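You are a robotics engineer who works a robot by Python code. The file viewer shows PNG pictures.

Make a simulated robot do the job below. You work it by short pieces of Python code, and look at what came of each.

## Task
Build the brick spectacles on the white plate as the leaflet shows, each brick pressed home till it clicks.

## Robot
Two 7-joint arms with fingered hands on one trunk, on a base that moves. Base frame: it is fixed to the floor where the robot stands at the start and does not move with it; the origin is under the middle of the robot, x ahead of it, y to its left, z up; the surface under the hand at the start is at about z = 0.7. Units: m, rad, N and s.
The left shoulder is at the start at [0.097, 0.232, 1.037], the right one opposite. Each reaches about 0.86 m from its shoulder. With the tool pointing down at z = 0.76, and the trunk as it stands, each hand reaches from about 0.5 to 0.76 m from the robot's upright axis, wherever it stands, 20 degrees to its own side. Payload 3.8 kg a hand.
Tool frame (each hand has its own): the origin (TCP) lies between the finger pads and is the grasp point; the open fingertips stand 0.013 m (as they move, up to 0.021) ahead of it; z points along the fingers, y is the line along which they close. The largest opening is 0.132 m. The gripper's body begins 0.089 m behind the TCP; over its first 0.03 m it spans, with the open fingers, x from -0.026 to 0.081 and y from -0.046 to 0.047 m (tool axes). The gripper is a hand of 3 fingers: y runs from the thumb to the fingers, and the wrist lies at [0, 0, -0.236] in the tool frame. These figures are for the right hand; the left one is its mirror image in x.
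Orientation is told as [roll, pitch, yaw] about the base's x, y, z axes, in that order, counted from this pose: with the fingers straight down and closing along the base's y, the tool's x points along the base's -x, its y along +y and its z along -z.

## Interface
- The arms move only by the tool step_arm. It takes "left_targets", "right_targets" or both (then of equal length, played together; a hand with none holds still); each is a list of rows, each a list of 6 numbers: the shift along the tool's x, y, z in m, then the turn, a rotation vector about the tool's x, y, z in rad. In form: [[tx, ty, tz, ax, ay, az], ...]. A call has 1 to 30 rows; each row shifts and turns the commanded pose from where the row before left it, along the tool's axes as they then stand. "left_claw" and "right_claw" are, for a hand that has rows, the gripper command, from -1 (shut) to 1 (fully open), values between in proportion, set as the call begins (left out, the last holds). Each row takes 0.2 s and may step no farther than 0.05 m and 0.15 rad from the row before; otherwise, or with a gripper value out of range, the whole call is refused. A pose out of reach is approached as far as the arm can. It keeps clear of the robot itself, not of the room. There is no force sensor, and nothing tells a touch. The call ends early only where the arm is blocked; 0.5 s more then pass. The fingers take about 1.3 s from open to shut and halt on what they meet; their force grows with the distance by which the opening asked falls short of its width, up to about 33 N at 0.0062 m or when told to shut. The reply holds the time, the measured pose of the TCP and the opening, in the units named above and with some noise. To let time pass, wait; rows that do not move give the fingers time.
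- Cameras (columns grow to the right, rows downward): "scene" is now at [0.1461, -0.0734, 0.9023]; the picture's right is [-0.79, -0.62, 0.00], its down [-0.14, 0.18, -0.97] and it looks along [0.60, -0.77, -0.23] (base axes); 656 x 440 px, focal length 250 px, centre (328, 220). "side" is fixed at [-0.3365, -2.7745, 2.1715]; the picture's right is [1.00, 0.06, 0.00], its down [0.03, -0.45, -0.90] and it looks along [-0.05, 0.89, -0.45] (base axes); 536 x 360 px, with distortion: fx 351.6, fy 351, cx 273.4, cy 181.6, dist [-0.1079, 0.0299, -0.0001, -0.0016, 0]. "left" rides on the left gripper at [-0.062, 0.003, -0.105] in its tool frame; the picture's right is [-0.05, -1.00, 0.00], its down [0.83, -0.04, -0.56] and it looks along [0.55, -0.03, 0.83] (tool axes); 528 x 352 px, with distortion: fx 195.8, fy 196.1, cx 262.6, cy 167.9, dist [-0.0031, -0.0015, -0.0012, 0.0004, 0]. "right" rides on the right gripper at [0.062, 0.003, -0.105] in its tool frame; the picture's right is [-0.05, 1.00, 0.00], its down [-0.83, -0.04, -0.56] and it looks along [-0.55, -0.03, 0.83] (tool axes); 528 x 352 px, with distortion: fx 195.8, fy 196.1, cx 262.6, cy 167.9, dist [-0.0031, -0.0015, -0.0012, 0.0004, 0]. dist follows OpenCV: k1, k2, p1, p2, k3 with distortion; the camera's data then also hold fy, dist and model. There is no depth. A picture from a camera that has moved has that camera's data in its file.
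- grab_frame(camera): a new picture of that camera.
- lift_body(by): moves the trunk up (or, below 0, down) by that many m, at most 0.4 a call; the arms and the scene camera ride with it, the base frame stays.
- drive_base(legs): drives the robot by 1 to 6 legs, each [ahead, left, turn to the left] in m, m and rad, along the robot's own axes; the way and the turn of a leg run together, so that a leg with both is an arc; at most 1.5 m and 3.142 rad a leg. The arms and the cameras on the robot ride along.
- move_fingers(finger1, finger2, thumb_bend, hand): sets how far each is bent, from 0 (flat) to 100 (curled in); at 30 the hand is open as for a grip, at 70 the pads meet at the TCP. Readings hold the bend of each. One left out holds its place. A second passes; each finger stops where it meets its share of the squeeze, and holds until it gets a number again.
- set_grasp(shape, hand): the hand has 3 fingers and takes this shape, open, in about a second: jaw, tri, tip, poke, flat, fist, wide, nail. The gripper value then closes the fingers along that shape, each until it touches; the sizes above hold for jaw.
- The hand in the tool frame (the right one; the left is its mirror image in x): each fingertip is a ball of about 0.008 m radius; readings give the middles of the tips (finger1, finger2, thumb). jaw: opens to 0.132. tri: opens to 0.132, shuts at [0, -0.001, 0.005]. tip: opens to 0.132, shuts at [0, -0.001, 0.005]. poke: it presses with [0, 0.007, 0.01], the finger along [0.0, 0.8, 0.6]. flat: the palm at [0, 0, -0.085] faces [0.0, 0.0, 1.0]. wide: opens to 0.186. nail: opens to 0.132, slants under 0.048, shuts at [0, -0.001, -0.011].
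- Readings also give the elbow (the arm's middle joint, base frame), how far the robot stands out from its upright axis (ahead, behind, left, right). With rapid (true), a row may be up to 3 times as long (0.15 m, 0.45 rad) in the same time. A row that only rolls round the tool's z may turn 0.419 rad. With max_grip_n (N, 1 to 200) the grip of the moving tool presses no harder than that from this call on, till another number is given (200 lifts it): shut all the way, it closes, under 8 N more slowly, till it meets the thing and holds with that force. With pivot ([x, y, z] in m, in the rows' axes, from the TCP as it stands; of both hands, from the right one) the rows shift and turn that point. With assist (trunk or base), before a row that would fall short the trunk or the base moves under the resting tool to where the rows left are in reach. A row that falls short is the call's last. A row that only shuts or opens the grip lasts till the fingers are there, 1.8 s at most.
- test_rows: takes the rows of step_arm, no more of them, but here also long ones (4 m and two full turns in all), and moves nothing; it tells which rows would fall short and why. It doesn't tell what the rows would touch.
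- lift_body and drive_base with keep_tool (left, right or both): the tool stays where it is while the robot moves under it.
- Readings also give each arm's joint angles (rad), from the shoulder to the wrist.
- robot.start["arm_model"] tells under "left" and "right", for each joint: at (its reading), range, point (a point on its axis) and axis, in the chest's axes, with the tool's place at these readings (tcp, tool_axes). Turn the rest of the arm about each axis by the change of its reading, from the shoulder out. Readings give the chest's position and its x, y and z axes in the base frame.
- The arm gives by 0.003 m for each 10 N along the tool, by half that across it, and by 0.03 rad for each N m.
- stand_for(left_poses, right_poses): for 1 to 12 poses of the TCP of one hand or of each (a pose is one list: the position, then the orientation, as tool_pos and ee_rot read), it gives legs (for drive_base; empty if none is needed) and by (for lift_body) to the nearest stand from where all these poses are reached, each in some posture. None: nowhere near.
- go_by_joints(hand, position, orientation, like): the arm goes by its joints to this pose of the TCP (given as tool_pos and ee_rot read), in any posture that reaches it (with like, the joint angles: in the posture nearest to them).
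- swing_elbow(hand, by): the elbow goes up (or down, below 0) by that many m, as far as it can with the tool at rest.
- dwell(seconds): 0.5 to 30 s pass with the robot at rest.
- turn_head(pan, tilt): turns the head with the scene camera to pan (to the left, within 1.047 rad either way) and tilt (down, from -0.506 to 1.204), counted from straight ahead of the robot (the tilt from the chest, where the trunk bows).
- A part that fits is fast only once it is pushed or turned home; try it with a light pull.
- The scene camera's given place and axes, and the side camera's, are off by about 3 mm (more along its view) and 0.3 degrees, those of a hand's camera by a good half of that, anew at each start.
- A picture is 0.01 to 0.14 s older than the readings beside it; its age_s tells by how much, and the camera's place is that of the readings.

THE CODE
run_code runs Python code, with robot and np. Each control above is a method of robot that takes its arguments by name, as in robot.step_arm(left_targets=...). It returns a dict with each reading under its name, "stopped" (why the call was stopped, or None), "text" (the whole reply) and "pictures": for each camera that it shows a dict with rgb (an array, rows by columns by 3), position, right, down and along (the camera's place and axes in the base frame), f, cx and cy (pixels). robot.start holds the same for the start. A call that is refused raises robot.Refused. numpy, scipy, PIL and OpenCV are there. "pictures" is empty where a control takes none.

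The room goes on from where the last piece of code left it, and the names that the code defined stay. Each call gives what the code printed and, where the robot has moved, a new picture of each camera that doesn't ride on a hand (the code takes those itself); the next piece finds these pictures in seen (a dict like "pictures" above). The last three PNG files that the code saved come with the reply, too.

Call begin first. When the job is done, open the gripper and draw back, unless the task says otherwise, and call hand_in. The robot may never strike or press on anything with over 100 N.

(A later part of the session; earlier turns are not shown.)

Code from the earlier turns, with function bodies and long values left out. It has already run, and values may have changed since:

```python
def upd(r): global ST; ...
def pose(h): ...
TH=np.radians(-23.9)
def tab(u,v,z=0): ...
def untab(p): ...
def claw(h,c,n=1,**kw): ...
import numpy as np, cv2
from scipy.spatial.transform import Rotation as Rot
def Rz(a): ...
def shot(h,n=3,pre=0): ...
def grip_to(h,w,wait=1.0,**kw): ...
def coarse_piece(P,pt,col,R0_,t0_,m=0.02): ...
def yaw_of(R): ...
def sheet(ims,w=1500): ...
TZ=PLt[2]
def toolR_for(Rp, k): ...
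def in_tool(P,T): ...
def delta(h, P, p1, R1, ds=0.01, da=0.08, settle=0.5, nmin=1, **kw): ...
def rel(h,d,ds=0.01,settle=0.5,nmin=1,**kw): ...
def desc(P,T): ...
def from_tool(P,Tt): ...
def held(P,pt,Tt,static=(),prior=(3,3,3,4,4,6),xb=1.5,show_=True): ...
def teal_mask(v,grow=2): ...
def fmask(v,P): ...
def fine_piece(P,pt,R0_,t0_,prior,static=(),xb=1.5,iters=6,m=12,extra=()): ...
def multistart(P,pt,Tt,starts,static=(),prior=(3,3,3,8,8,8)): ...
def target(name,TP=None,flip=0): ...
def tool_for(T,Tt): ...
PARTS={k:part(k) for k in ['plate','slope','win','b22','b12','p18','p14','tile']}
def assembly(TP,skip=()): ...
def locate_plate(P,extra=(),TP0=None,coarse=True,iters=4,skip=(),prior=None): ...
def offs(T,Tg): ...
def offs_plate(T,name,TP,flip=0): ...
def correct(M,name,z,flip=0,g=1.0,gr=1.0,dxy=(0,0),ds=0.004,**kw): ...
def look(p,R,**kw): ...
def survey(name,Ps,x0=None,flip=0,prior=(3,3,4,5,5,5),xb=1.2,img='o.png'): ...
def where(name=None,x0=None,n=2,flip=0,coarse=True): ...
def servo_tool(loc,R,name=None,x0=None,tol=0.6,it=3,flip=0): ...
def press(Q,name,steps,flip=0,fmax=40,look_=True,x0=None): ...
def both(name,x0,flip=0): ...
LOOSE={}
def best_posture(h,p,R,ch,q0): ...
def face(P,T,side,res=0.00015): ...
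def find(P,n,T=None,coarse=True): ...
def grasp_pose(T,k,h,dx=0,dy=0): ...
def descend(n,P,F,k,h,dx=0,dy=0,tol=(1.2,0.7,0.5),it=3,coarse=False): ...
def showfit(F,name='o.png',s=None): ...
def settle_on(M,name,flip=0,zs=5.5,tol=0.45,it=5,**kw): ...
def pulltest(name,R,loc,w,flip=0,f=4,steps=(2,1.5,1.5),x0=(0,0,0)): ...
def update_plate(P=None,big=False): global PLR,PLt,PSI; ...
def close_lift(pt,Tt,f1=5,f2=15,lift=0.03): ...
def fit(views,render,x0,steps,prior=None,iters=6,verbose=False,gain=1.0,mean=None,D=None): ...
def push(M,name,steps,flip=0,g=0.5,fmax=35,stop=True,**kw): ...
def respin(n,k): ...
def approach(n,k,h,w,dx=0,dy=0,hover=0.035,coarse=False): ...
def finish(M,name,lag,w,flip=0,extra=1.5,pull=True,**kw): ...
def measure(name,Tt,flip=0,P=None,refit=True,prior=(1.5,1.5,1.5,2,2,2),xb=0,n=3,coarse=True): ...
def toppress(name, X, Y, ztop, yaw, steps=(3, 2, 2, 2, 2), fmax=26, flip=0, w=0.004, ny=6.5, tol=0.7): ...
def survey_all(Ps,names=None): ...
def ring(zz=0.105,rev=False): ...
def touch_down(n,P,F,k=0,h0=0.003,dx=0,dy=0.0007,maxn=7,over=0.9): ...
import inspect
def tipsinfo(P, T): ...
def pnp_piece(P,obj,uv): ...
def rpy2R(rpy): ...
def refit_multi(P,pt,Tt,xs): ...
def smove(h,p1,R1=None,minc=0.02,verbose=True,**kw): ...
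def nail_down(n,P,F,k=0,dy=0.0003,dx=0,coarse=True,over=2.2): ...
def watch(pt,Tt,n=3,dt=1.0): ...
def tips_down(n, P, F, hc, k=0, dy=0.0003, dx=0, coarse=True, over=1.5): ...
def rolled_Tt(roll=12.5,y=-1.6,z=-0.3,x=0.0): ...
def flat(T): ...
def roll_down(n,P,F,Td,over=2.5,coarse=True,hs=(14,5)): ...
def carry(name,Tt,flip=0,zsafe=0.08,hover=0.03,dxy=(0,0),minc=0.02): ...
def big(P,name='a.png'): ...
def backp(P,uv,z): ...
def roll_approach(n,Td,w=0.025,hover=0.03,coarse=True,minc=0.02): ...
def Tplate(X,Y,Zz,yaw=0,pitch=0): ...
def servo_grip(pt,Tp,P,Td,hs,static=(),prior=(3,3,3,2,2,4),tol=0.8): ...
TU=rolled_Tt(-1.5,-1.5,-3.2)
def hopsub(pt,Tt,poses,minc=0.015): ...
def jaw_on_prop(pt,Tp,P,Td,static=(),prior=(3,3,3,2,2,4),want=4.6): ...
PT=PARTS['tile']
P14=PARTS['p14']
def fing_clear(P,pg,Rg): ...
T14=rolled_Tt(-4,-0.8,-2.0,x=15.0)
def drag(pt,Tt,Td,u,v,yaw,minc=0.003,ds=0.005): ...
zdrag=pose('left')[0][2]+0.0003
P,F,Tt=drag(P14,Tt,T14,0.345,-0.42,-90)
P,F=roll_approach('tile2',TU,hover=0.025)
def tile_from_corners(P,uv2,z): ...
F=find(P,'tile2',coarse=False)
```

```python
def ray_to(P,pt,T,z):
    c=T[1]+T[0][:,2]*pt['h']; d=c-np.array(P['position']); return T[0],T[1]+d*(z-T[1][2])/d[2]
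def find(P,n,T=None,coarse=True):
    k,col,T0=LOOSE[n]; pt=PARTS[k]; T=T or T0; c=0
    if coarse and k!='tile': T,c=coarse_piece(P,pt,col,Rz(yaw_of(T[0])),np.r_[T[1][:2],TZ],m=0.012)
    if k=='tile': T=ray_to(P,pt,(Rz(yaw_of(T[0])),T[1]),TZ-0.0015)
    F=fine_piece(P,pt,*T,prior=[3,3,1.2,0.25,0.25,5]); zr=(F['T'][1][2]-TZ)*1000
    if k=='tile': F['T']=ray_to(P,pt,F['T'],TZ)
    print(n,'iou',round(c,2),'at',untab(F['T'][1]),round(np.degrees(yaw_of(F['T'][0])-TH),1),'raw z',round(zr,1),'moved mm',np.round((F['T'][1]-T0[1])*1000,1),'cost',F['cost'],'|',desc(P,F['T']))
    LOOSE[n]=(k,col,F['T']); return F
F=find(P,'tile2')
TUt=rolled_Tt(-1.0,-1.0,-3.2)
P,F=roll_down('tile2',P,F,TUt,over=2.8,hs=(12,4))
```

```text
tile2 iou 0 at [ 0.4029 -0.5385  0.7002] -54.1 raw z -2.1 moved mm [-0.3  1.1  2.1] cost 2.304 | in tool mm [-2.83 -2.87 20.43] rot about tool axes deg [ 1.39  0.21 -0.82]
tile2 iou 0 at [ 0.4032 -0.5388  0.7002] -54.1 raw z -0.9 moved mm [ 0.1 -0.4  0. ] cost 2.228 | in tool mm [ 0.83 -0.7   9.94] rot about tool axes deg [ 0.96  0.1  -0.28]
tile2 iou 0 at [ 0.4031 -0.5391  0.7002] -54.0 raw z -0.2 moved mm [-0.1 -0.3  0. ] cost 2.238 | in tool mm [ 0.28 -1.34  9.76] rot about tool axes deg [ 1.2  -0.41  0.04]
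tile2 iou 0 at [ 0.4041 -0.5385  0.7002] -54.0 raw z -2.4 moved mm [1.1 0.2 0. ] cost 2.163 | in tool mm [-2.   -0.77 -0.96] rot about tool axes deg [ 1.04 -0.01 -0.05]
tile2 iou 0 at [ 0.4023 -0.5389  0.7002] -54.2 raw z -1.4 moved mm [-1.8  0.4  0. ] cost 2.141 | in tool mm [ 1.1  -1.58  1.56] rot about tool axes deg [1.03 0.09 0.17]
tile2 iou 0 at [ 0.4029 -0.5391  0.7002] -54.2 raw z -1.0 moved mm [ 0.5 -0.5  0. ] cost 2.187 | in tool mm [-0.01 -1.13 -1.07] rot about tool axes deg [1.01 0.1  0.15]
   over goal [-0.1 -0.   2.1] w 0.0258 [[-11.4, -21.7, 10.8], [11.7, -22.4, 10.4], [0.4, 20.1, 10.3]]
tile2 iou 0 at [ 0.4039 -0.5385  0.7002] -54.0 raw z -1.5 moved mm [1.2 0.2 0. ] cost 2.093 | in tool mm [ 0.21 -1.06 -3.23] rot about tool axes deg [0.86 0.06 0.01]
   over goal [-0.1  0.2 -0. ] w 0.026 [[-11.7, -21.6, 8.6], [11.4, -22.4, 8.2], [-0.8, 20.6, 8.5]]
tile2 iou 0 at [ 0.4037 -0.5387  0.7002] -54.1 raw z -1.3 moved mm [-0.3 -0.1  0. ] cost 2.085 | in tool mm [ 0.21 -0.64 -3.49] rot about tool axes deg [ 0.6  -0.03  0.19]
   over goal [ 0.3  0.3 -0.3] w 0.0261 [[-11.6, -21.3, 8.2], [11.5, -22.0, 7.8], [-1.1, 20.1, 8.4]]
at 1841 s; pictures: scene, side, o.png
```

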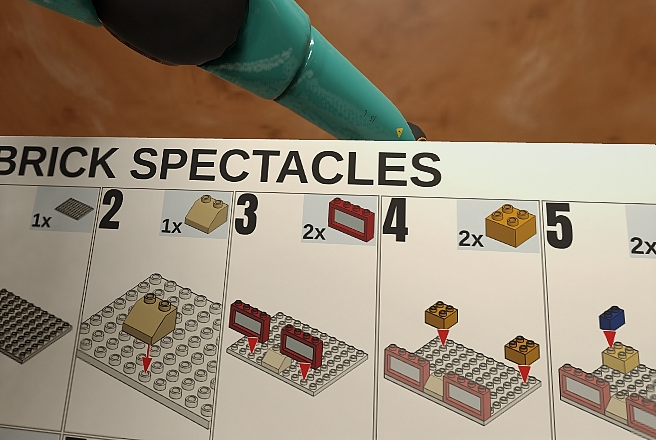

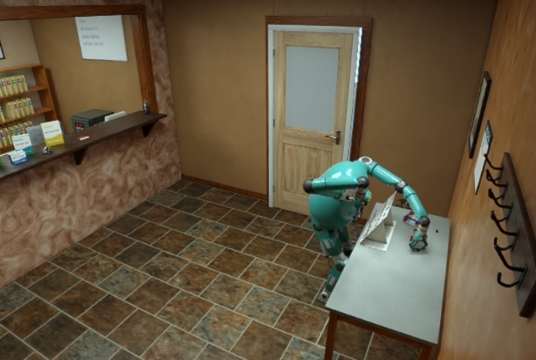

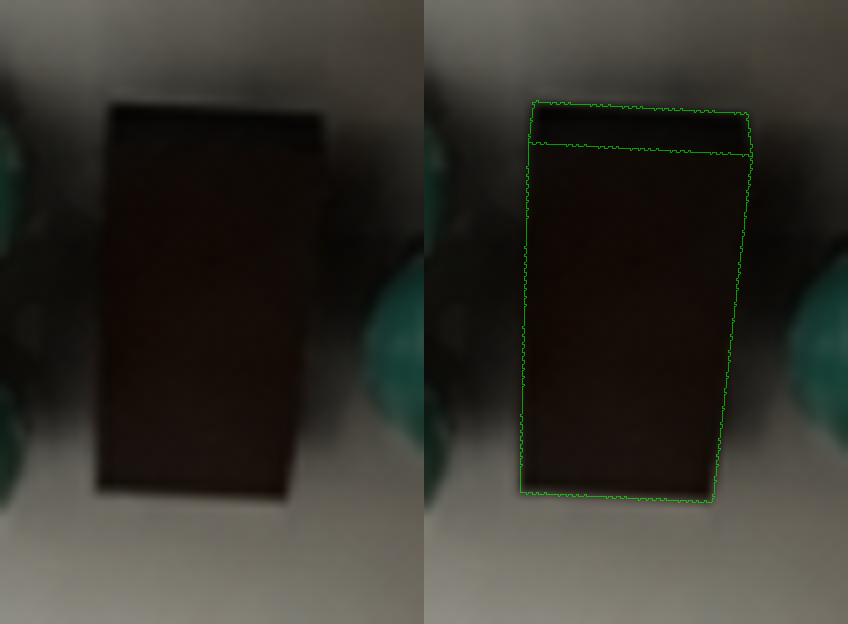

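```python
Tt=in_tool(P,F['T'])
claw('left',-1,max_grip_n=4); claw('left',-1,max_grip_n=15); upd(robot.dwell(seconds=0.7))
P,F,Tt=watch(PT,Tt,1); showfit(F,'o1.png')
rel('left',[0,0,0.008],ds=0.004,settle=0)
P,F,Tt=watch(PT,Tt,4,1.0)
```

```text
in tool mm [ 0.55 -2.13 -3.03] rot about tool axes deg [-0.15 -0.42  0.4 ] sd [0.35 0.11 0.49 0.63 0.53 0.46] cost 2.17
  t 1844.7 w 0.0107 [[-12.6, -14.0, 8.8], [11.8, -14.8, 7.8], [0.1, 14.2, 9.7]] z -1.7
in tool mm [ 0.04 -2.11 -0.51] rot about tool axes deg [-7.9  -0.57 -0.13] sd [0.38 0.13 0.59 1.42 0.79 0.32] cost 2.105
  t 1846.8 w 0.0072 [[-12.2, -14.0, 8.6], [12.0, -14.1, 8.9], [-0.4, 12.2, 12.6]] z 2.5
in tool mm [ 0.06 -1.96 -0.56] rot about tool axes deg [-8.4  -0.25  0.01] sd [0.21 0.13 0.33 1.2  0.52 0.35] cost 2.158
  t 1848.8 w 0.0073 [[-12.1, -14.0, 8.5], [12.1, -14.0, 8.6], [-0.1, 11.4, 12.4]] z 2.4
in tool mm [ 0.51 -1.98  0.24] rot about tool axes deg [-6.92  0.34  0.22] sd [0.4  0.17 0.57 0.8  0.82 0.42] cost 2.158
  t 1850.8 w 0.0066 [[-12.4, -13.9, 9.8], [11.8, -14.1, 8.9], [-0.5, 11.6, 12.9]] z 1.6
in tool mm [ 0.69 -1.79  0.39] rot about tool axes deg [-3.33  0.89  0.69] sd [0.22 0.08 0.32 0.67 0.46 0.37] cost 2.137
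  t 1852.8 w 0.0067 [[-12.7, -14.3, 9.8], [11.8, -13.2, 9.9], [0.0, 13.4, 13.5]] z 1.5
at 1853 s; pictures: scene, side, o1.png, o.png
```

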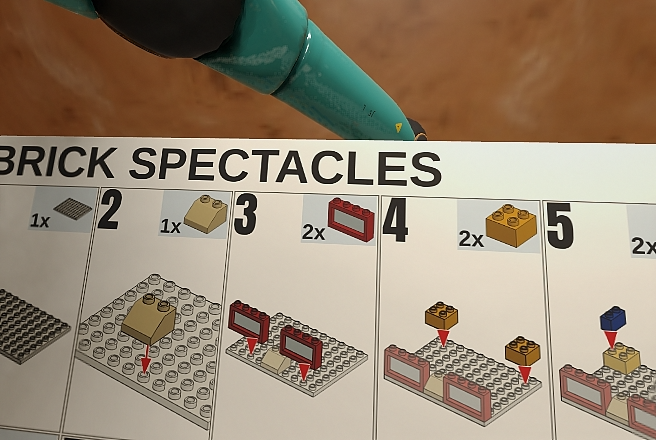

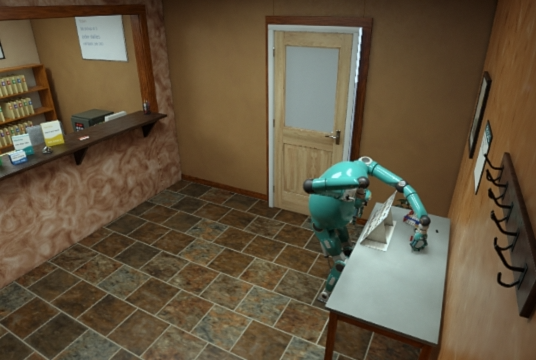

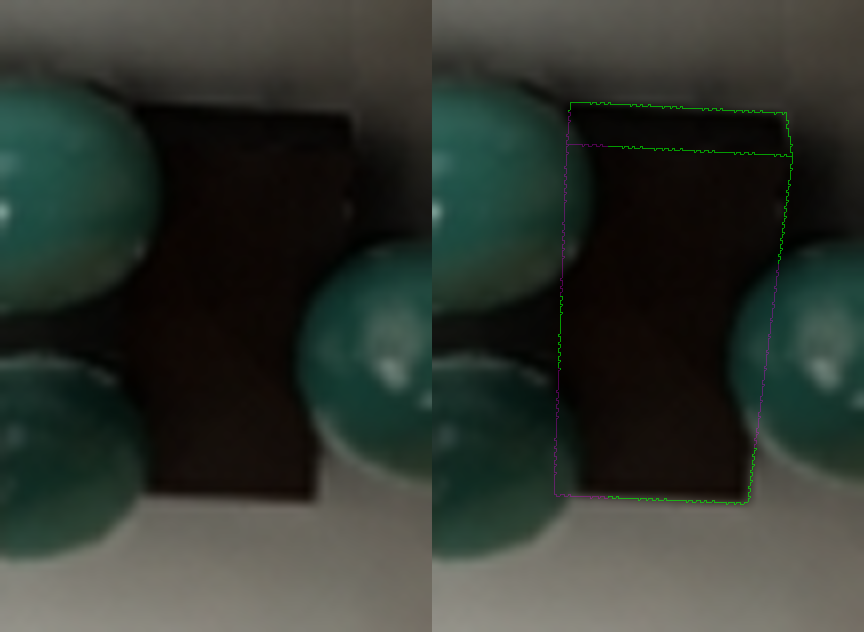

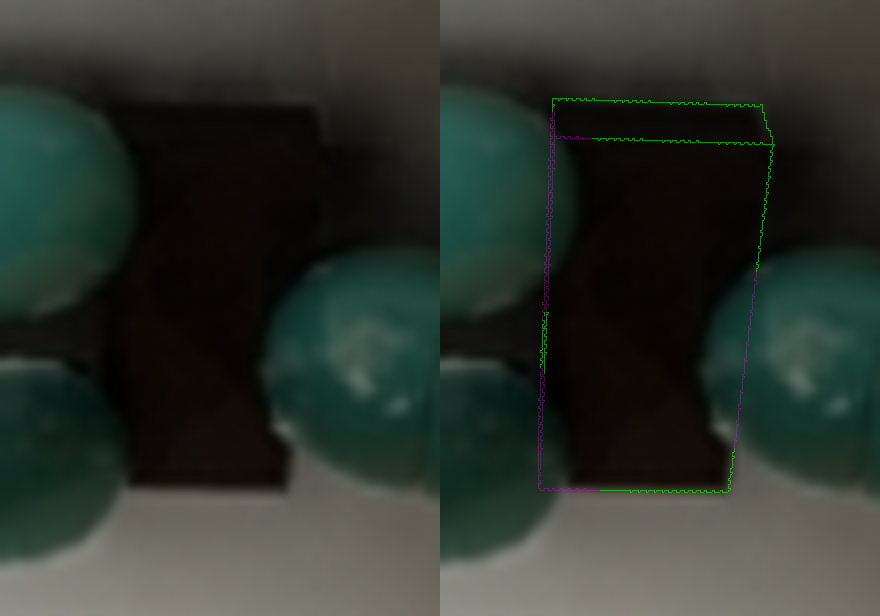

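```python
pa,Ra=pose('left'); Rg=Rz(np.radians(-90+54.1))@Ra; pg=tab(0.36,-0.495,pa[2]+0.001)
smove('left',pg,Rg,ds=0.006,da=0.06)
P,F,Tt=watch(PT,Tt,4,2.0)
```

```text
left at [ 0.3601 -0.4968  0.7037] err mm [-0.7 -1.7  0.6] rad 0.006 q [ 1.99  0.36 -1.99  1.16 -1.23  0.96  1.11] clr 0.078
in tool mm [ 0.17 -1.85 -0.7 ] rot about tool axes deg [-3.25  0.4   0.67] sd [0.45 0.11 0.65 0.75 0.86 0.57] cost 2.128
  t 1856.9 w 0.0074 [[-12.2, -14.3, 8.6], [12.3, -13.2, 8.9], [0.5, 13.5, 12.4]] z 4.0
in tool mm [ 0.1  -1.84 -0.51] rot about tool axes deg [-3.04  1.02 -0.04] sd [0.48 0.17 0.64 1.2  0.5  0.94] cost 1.973
  t 1859.9 w 0.0073 [[-11.8, -13.5, 9.5], [12.3, -13.3, 9.0], [0.8, 13.5, 12.5]] z 3.9
in tool mm [ 0.32 -1.85 -0.19] rot about tool axes deg [-3.17  1.44 -0.09] sd [0.45 0.14 0.61 0.81 0.51 0.68] cost 2.044
  t 1862.9 w 0.0073 [[-12.0, -13.6, 9.9], [12.1, -13.4, 9.2], [0.7, 13.5, 12.9]] z 3.5
in tool mm [ 0.45 -1.87 -0.04] rot about tool axes deg [-3.34  1.46 -0.02] sd [0.44 0.15 0.61 0.94 0.55 0.74] cost 2.028
  t 1866.0 w 0.0073 [[-12.1, -13.7, 10.0], [12.0, -13.4, 9.3], [0.6, 13.4, 13.1]] z 3.4
at 1866 s; pictures: scene, side, o.png
```

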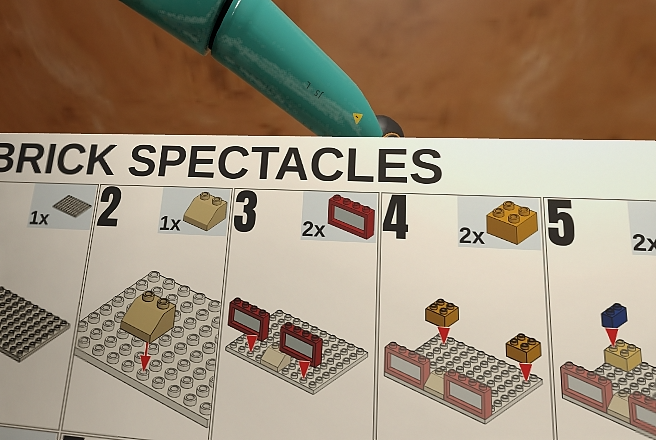

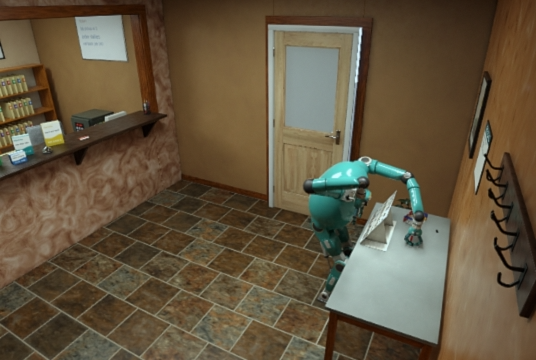

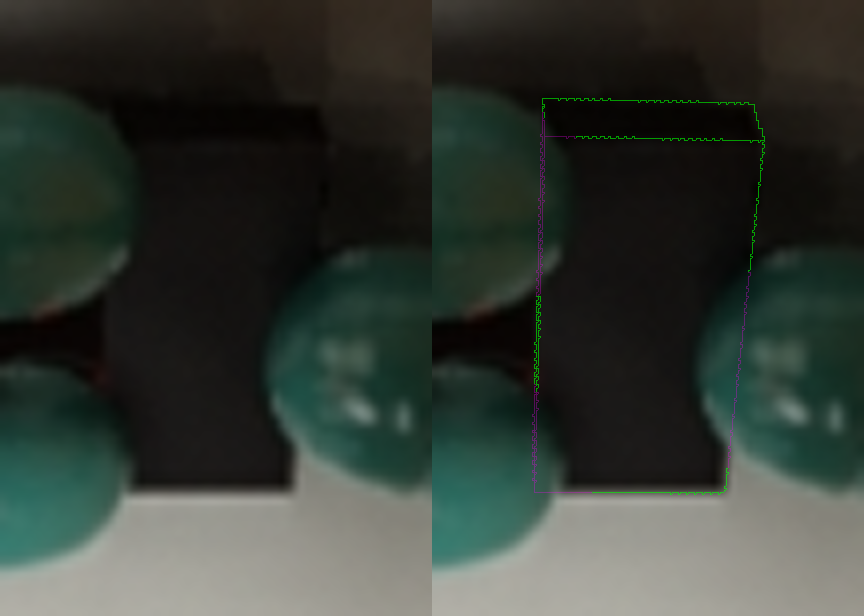

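```python
def debias(P,pt,T,mm):
    d=T[1]+T[0][:,2]*pt['h']-np.array(P['position']); return T[0],T[1]-d*mm*1e-3/np.linalg.norm(d)
Tt_=in_tool(P,debias(P,PT,F['T'],1.2)); Tt_=(rolled_Tt(3.0)[0],Tt_[1]); print(np.round(Tt_[1]*1000,1))
Fp=find(P,'p14',coarse=True); Tp14=flat(Fp['T']); Tp14=(Tp14[0],np.r_[Tp14[1][:2],TZ])
def on(T,x,y,z): return T[0],T[1]+T[0]@np.array([x,y,z])*1e-3
pg,Rg=tool_for(on(Tp14,8,0,14.0),Tt_); pa,_=pose('left')
smove('left',np.r_[pa[:2],pg[2]],Rg,ds=0.004,verbose=False); smove('left',pg,Rg,ds=0.008)
P=shot('left'); print(P['w']); big(P)
F=held(P,PT,Tt,static=[(1,P14,*Tp14)],prior=(1.5,1.5,1.5,3,2,2)); Tt=F['Tt']; print('tile in p14',np.round(Tp14[0].T@(debias(P,PT,F['T'],1.2)[1]-Tp14[1])*1000,1))
```

```text
[-0.2 -1.8 -1. ]
p14 iou 0.46 at [ 0.3266 -0.4086  0.7002] -25.4 raw z -0.1 moved mm [-12.7  15.6   0.2] cost 4.096 | in tool mm [-88.36  33.03   4.43] rot about tool axes deg [ 0.87  0.17 25.58]
left at [ 0.3327 -0.4141  0.713 ] err mm [-0.7 -0.1 -0.1] rad 0.006 q [ 2.15  0.52 -2.22  1.53 -1.25  0.76  2.37] clr 0.046
0.007200000000000001
in tool mm [ 0.67 -1.86  0.25] rot about tool axes deg [-3.52  0.77  0.23] sd [0.2  0.07 0.29 0.58 0.27 0.42] cost 2.188
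tile in p14 [ 7.9 -0.7 13.6]
at 1874 s; pictures: scene, side, a.png, o.png
```

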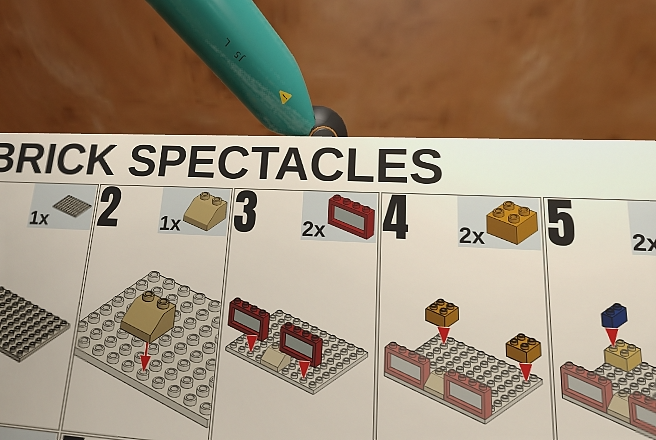

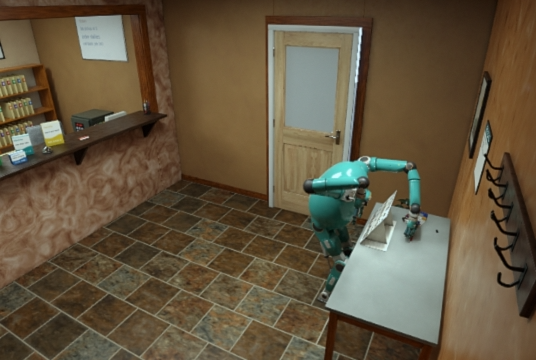

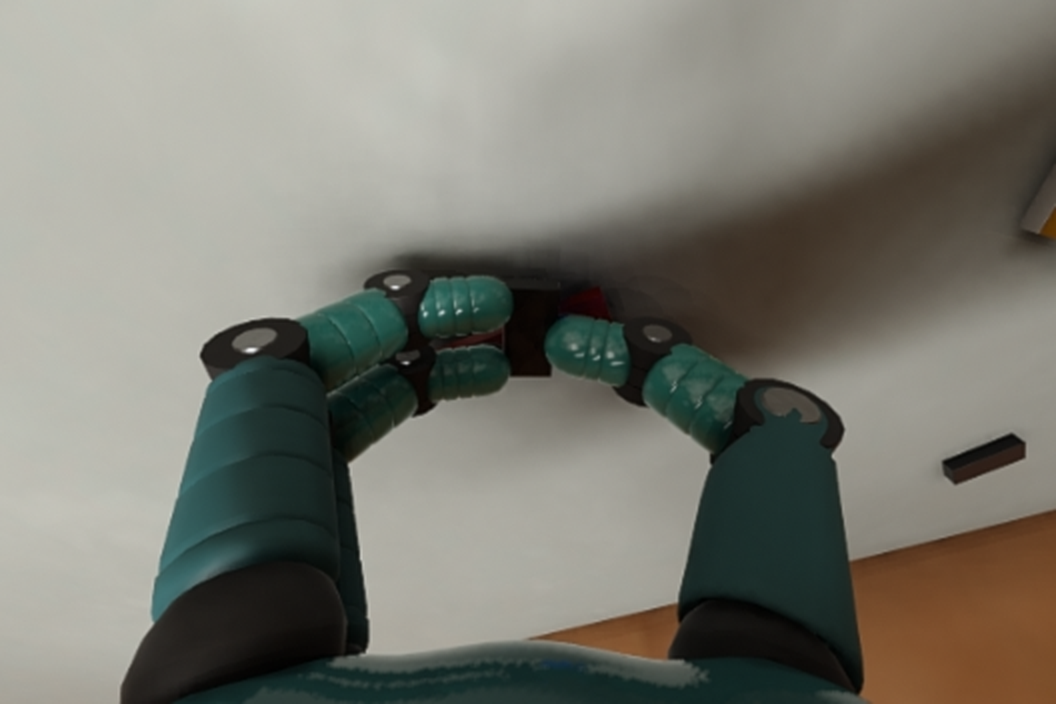

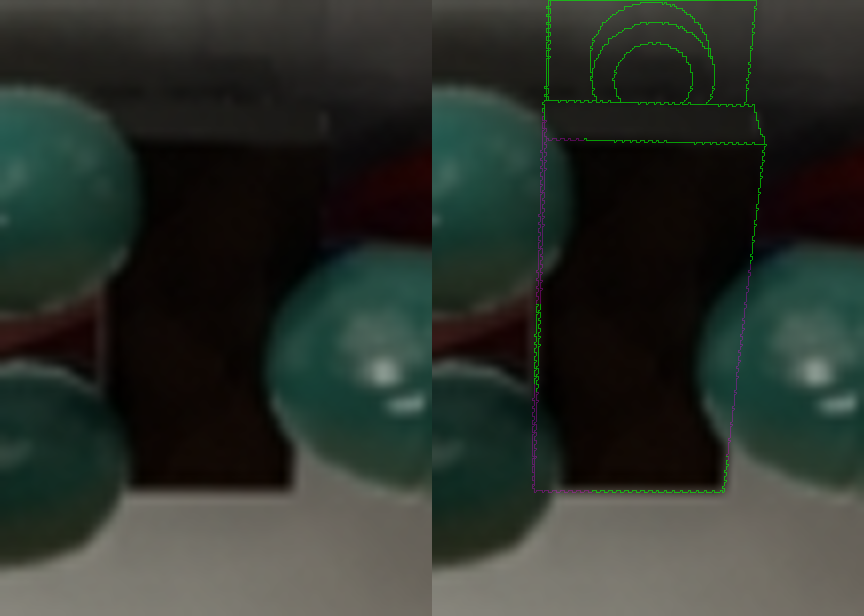

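```python
Tp14=(Rz(TH+np.radians(-89.6)),tab(0.3446,-0.4178,TZ)); LOOSE['p14']=('p14',LOOSE['p14'][1],Tp14)
pg,Rg=tool_for(on(Tp14,8,0,14.0),Tt_); smove('left',pg,Rg,ds=0.004,da=0.08)
P=shot('left'); print(P['w']); big(P)
F=held(P,PT,Tt,static=[(1,P14,*Tp14)],prior=(1.5,1.5,1.5,3,2,2)); Tt=F['Tt']
Fp=fine_piece(P,P14,*Tp14,prior=[2,2,0.5,0.1,0.1,1],static=[(1,PT,*F['T'])],xb=1.0); showfit(Fp,'o1.png'); print(np.round(Fp['x'],2),np.round(Fp['sd'],2))
print('tile in p14',np.round(Fp['T'][0].T@(debias(P,PT,F['T'],1.2)[1]-Fp['T'][1])*1000,1))
```

```text
left at [ 0.3435 -0.4249  0.7125] err mm [ 1.   0.8 -0.6] rad 0.008 q [ 2.09  0.57 -2.12  1.52 -1.37  0.79  1.3 ] clr 0.061
0.007
in tool mm [ 0.54 -1.84  0.34] rot about tool axes deg [-2.64  1.14  0.08] sd [0.19 0.06 0.22 0.41 0.38 0.2 ] cost 2.485
[ 0.12  0.82 -0.26 -0.   -0.    0.08] [0.06 0.13 0.16 0.01 0.   0.35]
tile in p14 [ 6.8 -0.3 13.2]
at 1879 s; pictures: scene, side, a.png, o.png, o1.png
```

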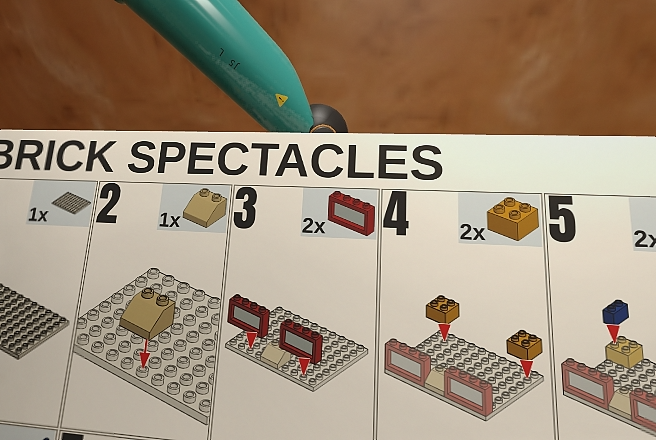

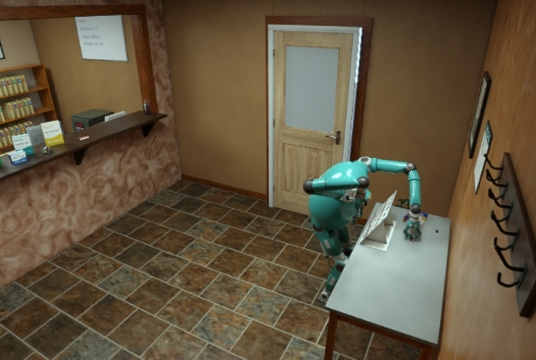

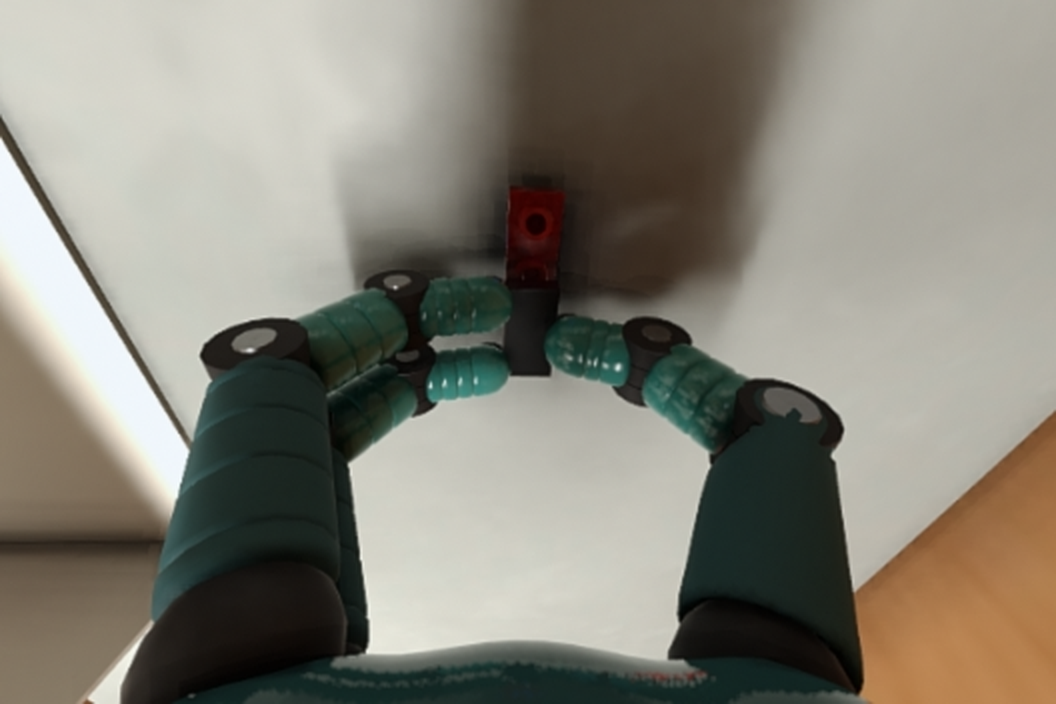

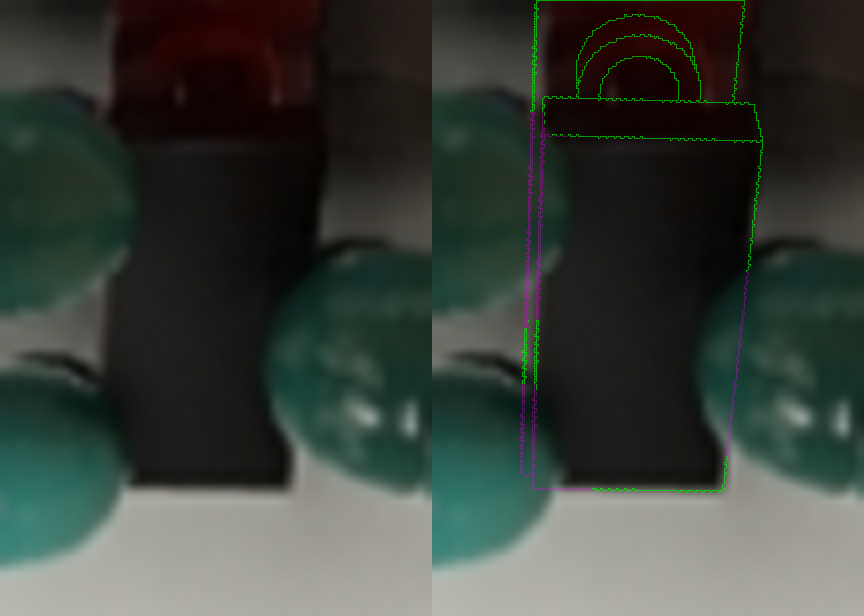

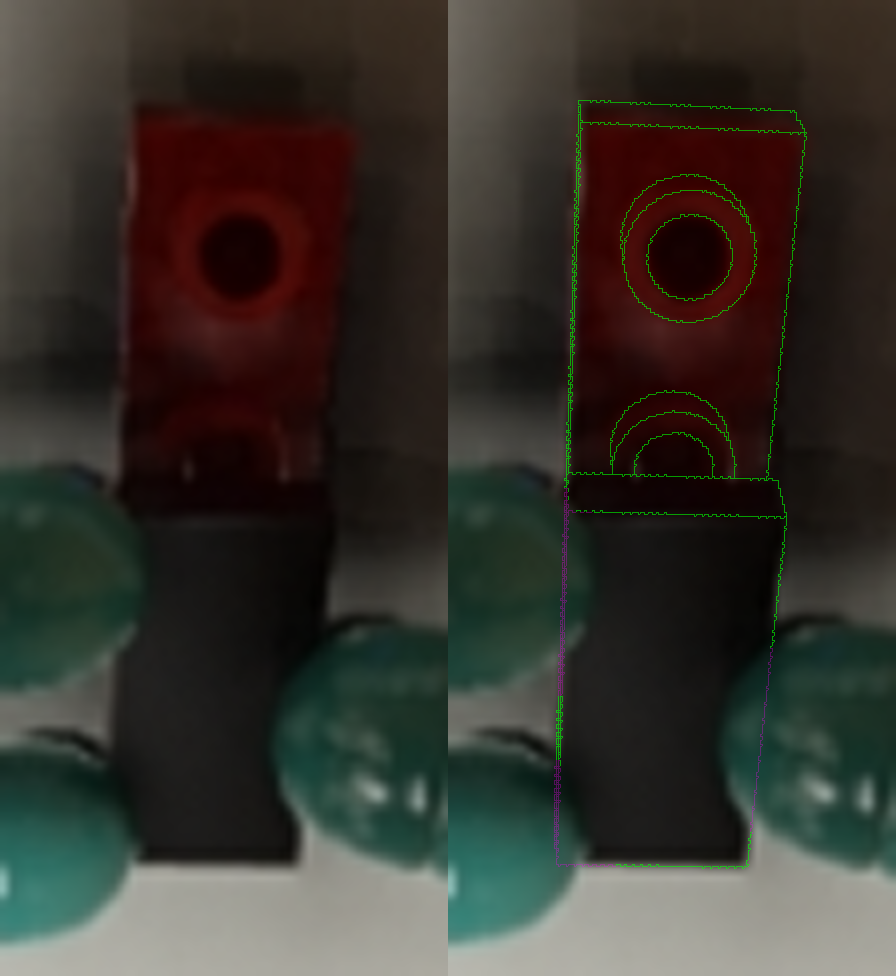

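```python
def Ttab(u,v,z,yaw=-90): return Rz(TH+np.radians(yaw)),tab(u,v,TZ+z*1e-3)
for (u_,v_,z_,yw,ds_) in [(0.385,-0.40,14,-90,0.006),(0.385,-0.38,6,-90,0.006)]:
    smove('left',*tool_for(Ttab(u_,v_,z_,yw),Tt_),ds=ds_,verbose=False)
for rep in range(2):
    for (u_,v_,z_,yw,ds_) in [(0.39,-0.33,8,-60,0.02),(0.39,-0.38,12,-110,0.02),(0.385,-0.36,6,-90,0.012)]:
        smove('left',*tool_for(Ttab(u_,v_,z_,yw),Tt_),ds=ds_,da=0.12,verbose=False)
    P,F,Tt=watch(PT,Tt,1)
```

```text
in tool mm [-0.24 -1.75 -0.45] rot about tool axes deg [-3.44  0.5  -0.28] sd [0.52 0.18 0.79 0.97 1.14 0.64] cost 2.117
  t 1889.8 w 0.0071 [[-11.6, -13.5, 9.4], [13.2, -13.4, 8.7], [1.1, 13.5, 12.7]] z 5.6
in tool mm [ 0.63 -1.95  0.76] rot about tool axes deg [-3.04  1.28 -0.  ] sd [0.56 0.18 0.78 1.04 0.79 0.64] cost 2.156
  t 1896.8 w 0.0072 [[-12.3, -13.7, 10.8], [12.5, -13.5, 9.8], [0.4, 13.3, 13.8]] z 3.3
at 1897 s; pictures: scene, side, o.png
```

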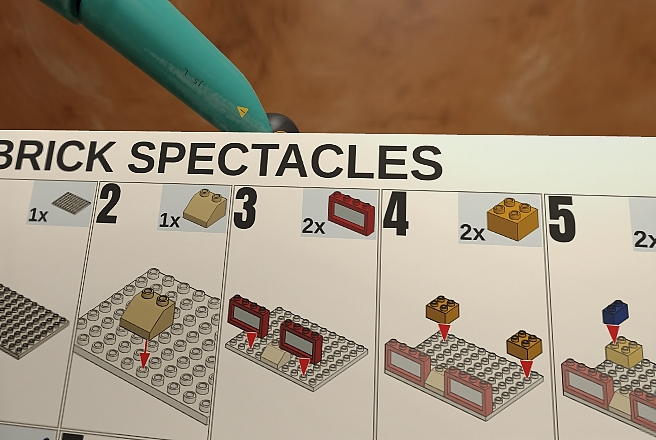

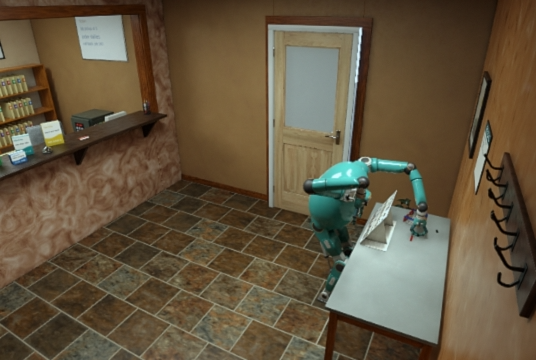

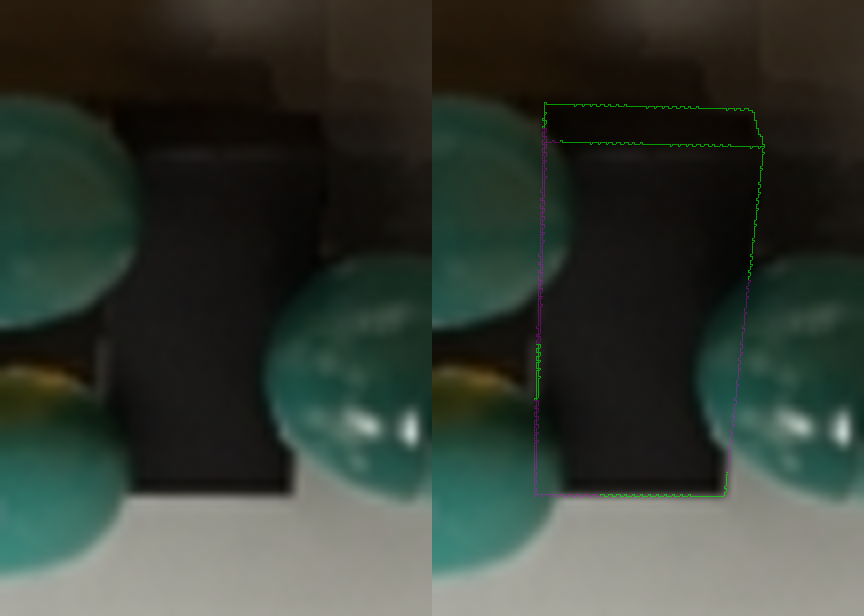

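```python
pa,_=pose('left'); rel('left',[0,0,(TZ-0.0012)-pa[2]],ds=0.002)
P,F,Tt=watch(PT,Tt,1)
LOOSE['tile2']=('tile',LOOSE['tile2'][1],(Rz(yaw_of(F['T'][0])),np.r_[F['T'][1][:2],TZ]))
grip_to('left',0.026,wait=1.0); rel('left',[0,0,0.03],ds=0.008)
P=shot('left'); F=find(P,'tile2'); F=find(P,'tile2'); showfit(F,'o2.png')
P,F=roll_approach('p14',TU,hover=0.022)
assert abs(np.degrees(yaw_of(F['T'][0])-TH)+89.6)<3
P,F=roll_down('p14',P,F,rolled_Tt(-1.0,-1.0,-2.4),over=3.0,hs=(12,4))
```

```text
in tool mm [ 0.04 -1.91 -0.12] rot about tool axes deg [-1.32  0.24 -0.54] sd [0.38 0.15 0.58 1.1  0.86 0.85] cost 2.162
  t 1899.1 w 0.0072 [[-12.0, -13.2, 10.1], [12.8, -13.2, 9.5], [0.8, 13.8, 12.5]] z -0.1
tile2 iou 0 at [ 0.3845 -0.3603  0.7002] -90.7 raw z -0.1 moved mm [-0.4  0.6  0. ] cost 2.455 | in tool mm [ 0.51 -0.92 30.17] rot about tool axes deg [-2.88  0.35  0.24]
tile2 iou 0 at [ 0.3845 -0.3603  0.7002] -90.8 raw z -0.1 moved mm [ 0. -0.  0.] cost 2.449 | in tool mm [ 0.51 -0.92 30.17] rot about tool axes deg [-2.89  0.37  0.31]
left at [ 0.3416 -0.4181  0.7203] err mm [-1.4  0.4  1.2] rad 0.006 q [ 2.05  0.6  -2.06  1.46 -1.26  0.87  1.15] clr 0.063
p14 iou 0.03 at [ 0.3446 -0.4191  0.7007] -89.7 raw z 0.5 moved mm [-0.5 -1.2  0.5] cost 2.954 | in tool mm [ 1.07 -3.55 19.62] rot about tool axes deg [ 1.79 -0.23  0.26]
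p14 iou 0 at [ 0.3446 -0.4191  0.7007] -89.7 raw z 0.5 moved mm [0. 0. 0.] cost 2.953 | in tool mm [ 1.05 -3.56 19.59] rot about tool axes deg [ 1.87 -0.24  0.26]
p14 iou 0.04 at [ 0.3441 -0.419   0.6996] -89.6 raw z -0.7 moved mm [-0.4  0.3 -1.2] cost 2.736 | in tool mm [ 0.37 -0.96 10.  ] rot about tool axes deg [ 1.32 -0.13 -0.16]
p14 iou 0.03 at [ 0.3451 -0.4195  0.6992] -89.8 raw z -1.0 moved mm [ 0.7 -0.9 -0.3] cost 2.8 | in tool mm [ 0.15 -0.62  1.94] rot about tool axes deg [ 0.8  -0.01 -0.18]
p14 iou 0 at [ 0.3442 -0.4181  0.6996] -89.8 raw z -0.6 moved mm [-0.3  1.7  0.4] cost 2.6 | in tool mm [-0.92 -1.37 -1.45] rot about tool axes deg [ 0.9  -0.06 -0.16]
   over goal [-0.7 -0.7  0.9] w 0.0248 [[-12.0, -22.5, 8.9], [12.8, -22.8, 8.5], [1.3, 20.7, 9.6]]
p14 iou 0 at [ 0.3456 -0.4191  0.6996] -89.7 raw z -0.6 moved mm [ 0.9 -1.4 -0. ] cost 2.712 | in tool mm [-0.2  -0.64 -3.14] rot about tool axes deg [ 0.98 -0.04 -0.17]
   over goal [ 0.3 -0.3 -0.7] w 0.0256 [[-12.1, -20.5, 7.9], [12.5, -20.2, 8.3], [0.9, 21.1, 8.4]]
p14 iou 0 at [ 0.3456 -0.4191  0.6996] -89.9 raw z -0.6 moved mm [ 0. -0. -0.] cost 2.653 | in tool mm [-0.27 -0.49 -3.06] rot about tool axes deg [ 0.81 -0.06 -0.06]
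   over goal [ 0.4 -0.5 -0.7] w 0.0255 [[-11.6, -20.5, 7.9], [12.6, -20.1, 8.3], [-0.2, 20.9, 8.0]]
at 1924 s; pictures: scene, side, o2.png, o1.png, o.png
```

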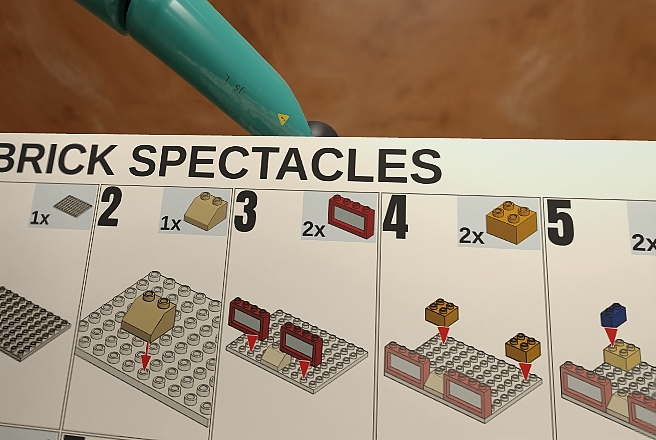

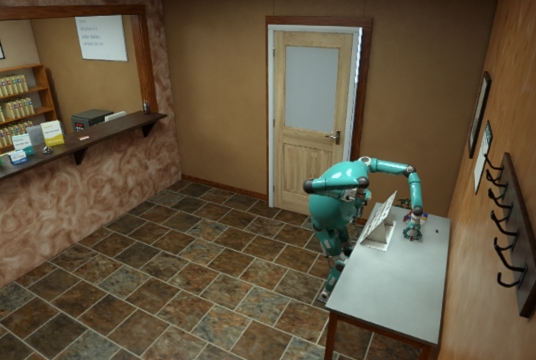

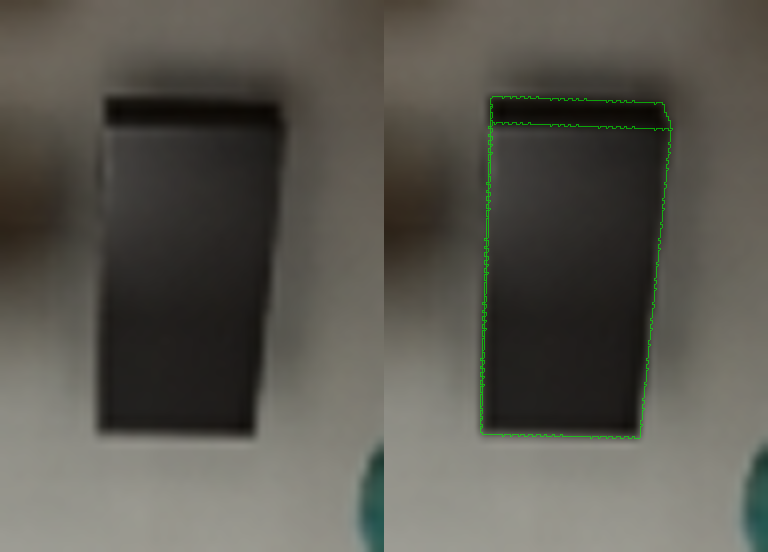

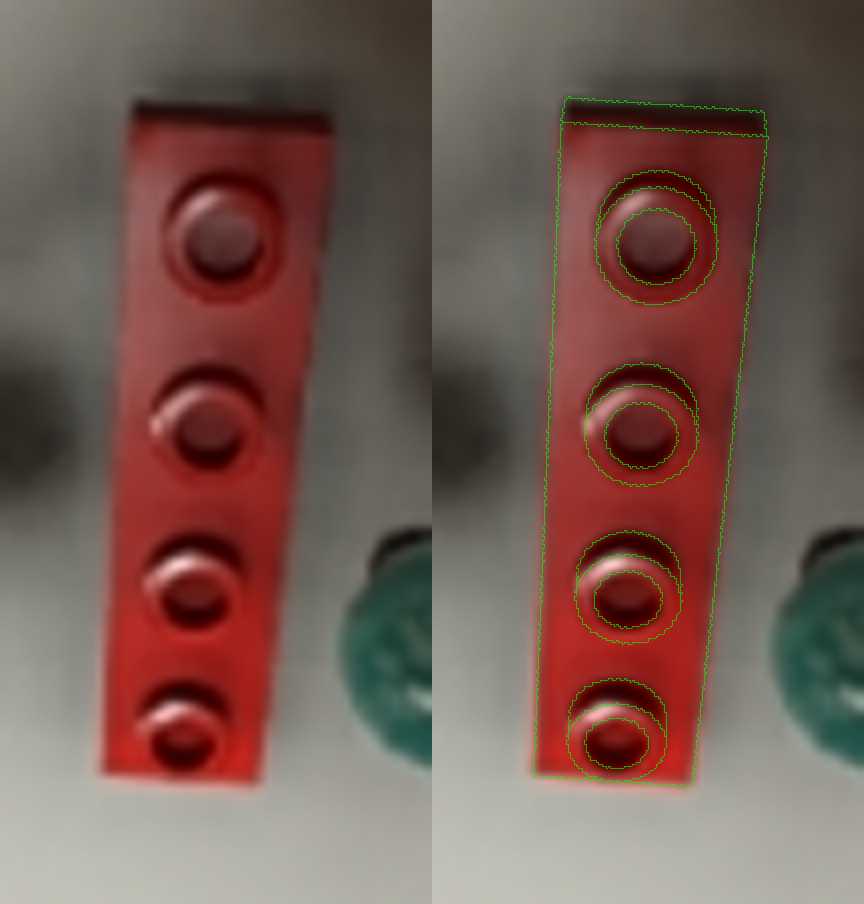

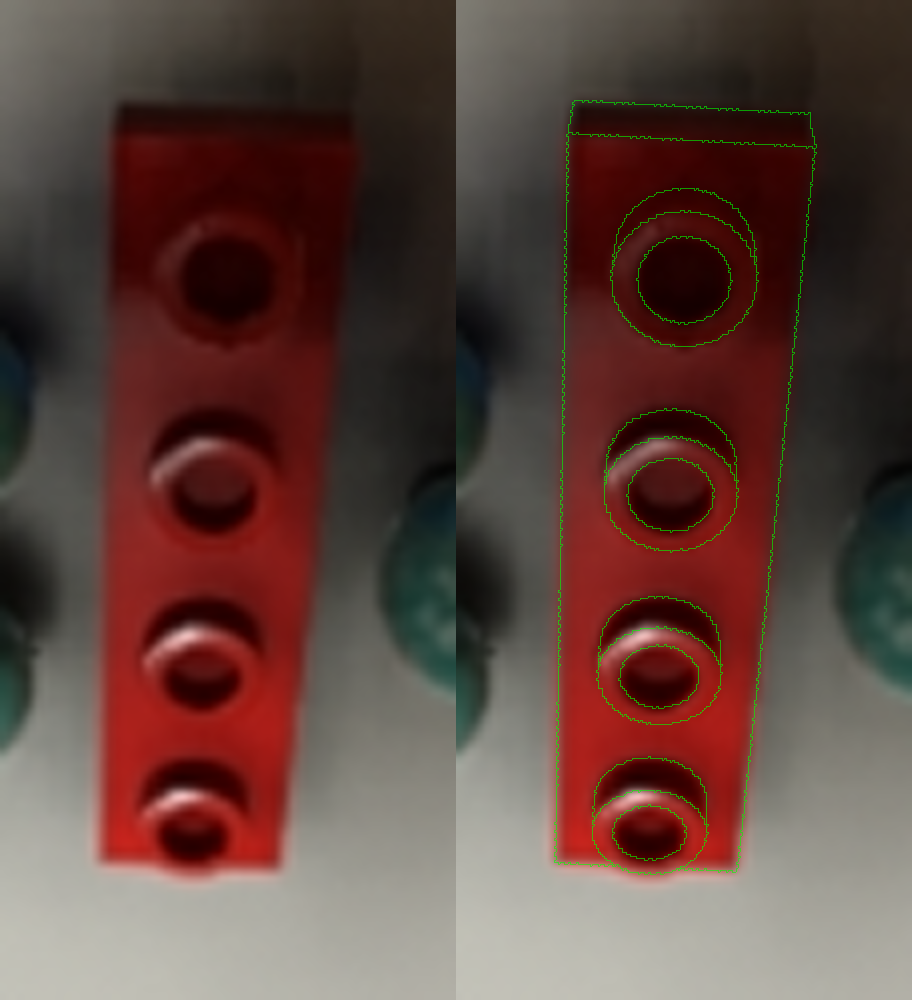

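```python
Tt=in_tool(P,F['T'])
claw('left',-1,max_grip_n=4); claw('left',-1,max_grip_n=15); upd(robot.dwell(seconds=0.7))
rel('left',[0,0,0.009],ds=0.004,settle=0)
P,F,Tt=watch(P14,Tt,3,1.0)
if P['w']>0.006:
    Ttile=flat(LOOSE['tile2'][2]); pg,Rg=tool_for(on(Ttile,0,0,11.0),Tt); pa,_=pose('left')
    smove('left',np.r_[pa[:2],pg[2]],Rg,ds=0.004,verbose=False); smove('left',pg,Rg,ds=0.008)
    P,F,Tt=watch(P14,Tt,1); print('p14 on tile',np.round(Ttile[0].T@(F['T'][1]-Ttile[1])*1000,1),np.round(Rot.from_matrix(Ttile[0].T@F['T'][0]).as_rotvec(degrees=True),1))
```

```text
in tool mm [-0.7  -1.87 -1.94] rot about tool axes deg [-7.26 -0.2   0.15] sd [0.16 0.05 0.21 0.39 0.18 0.05] cost 2.743
  t 1927.9 w 0.0095 [[-10.9, -14.5, 8.0], [12.3, -14.3, 8.0], [1.0, 11.7, 11.7]] z 4.0
in tool mm [-1.04 -1.78 -2.02] rot about tool axes deg [-6.04 -0.71  0.12] sd [0.17 0.08 0.22 0.4  0.18 0.08] cost 2.566
  t 1930.0 w 0.0086 [[-10.6, -14.0, 8.2], [13.1, -13.9, 8.3], [1.3, 12.1, 11.4]] z 4.0
in tool mm [-1.07 -1.68 -1.12] rot about tool axes deg [-5.25 -0.89  0.07] sd [0.14 0.08 0.19 0.42 0.17 0.07] cost 2.699
  t 1932.0 w 0.0065 [[-11.5, -14.3, 8.1], [13.7, -13.7, 7.3], [0.8, 12.1, 10.7]] z 3.1
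left at [ 0.3841 -0.3631  0.7092] err mm [ 0.3 -2.1 -0.8] rad 0.004 q [ 2.04  0.7  -2.14  1.48 -1.38  0.74  1.11] clr 0.098
in tool mm [-0.71 -1.68 -0.56] rot about tool axes deg [-5.51 -0.79 -0.01] sd [0.16 0.05 0.23 0.35 0.19 0.06] cost 2.755
  t 1936.8 w 0.0064 [[-11.9, -14.4, 8.6], [13.3, -13.8, 7.7], [0.5, 12.0, 11.4]] z 9.7
p14 on tile [2.4 1.2 9.7] [-0.1  0.2  0. ]
at 1937 s; pictures: scene, side, o.png
```

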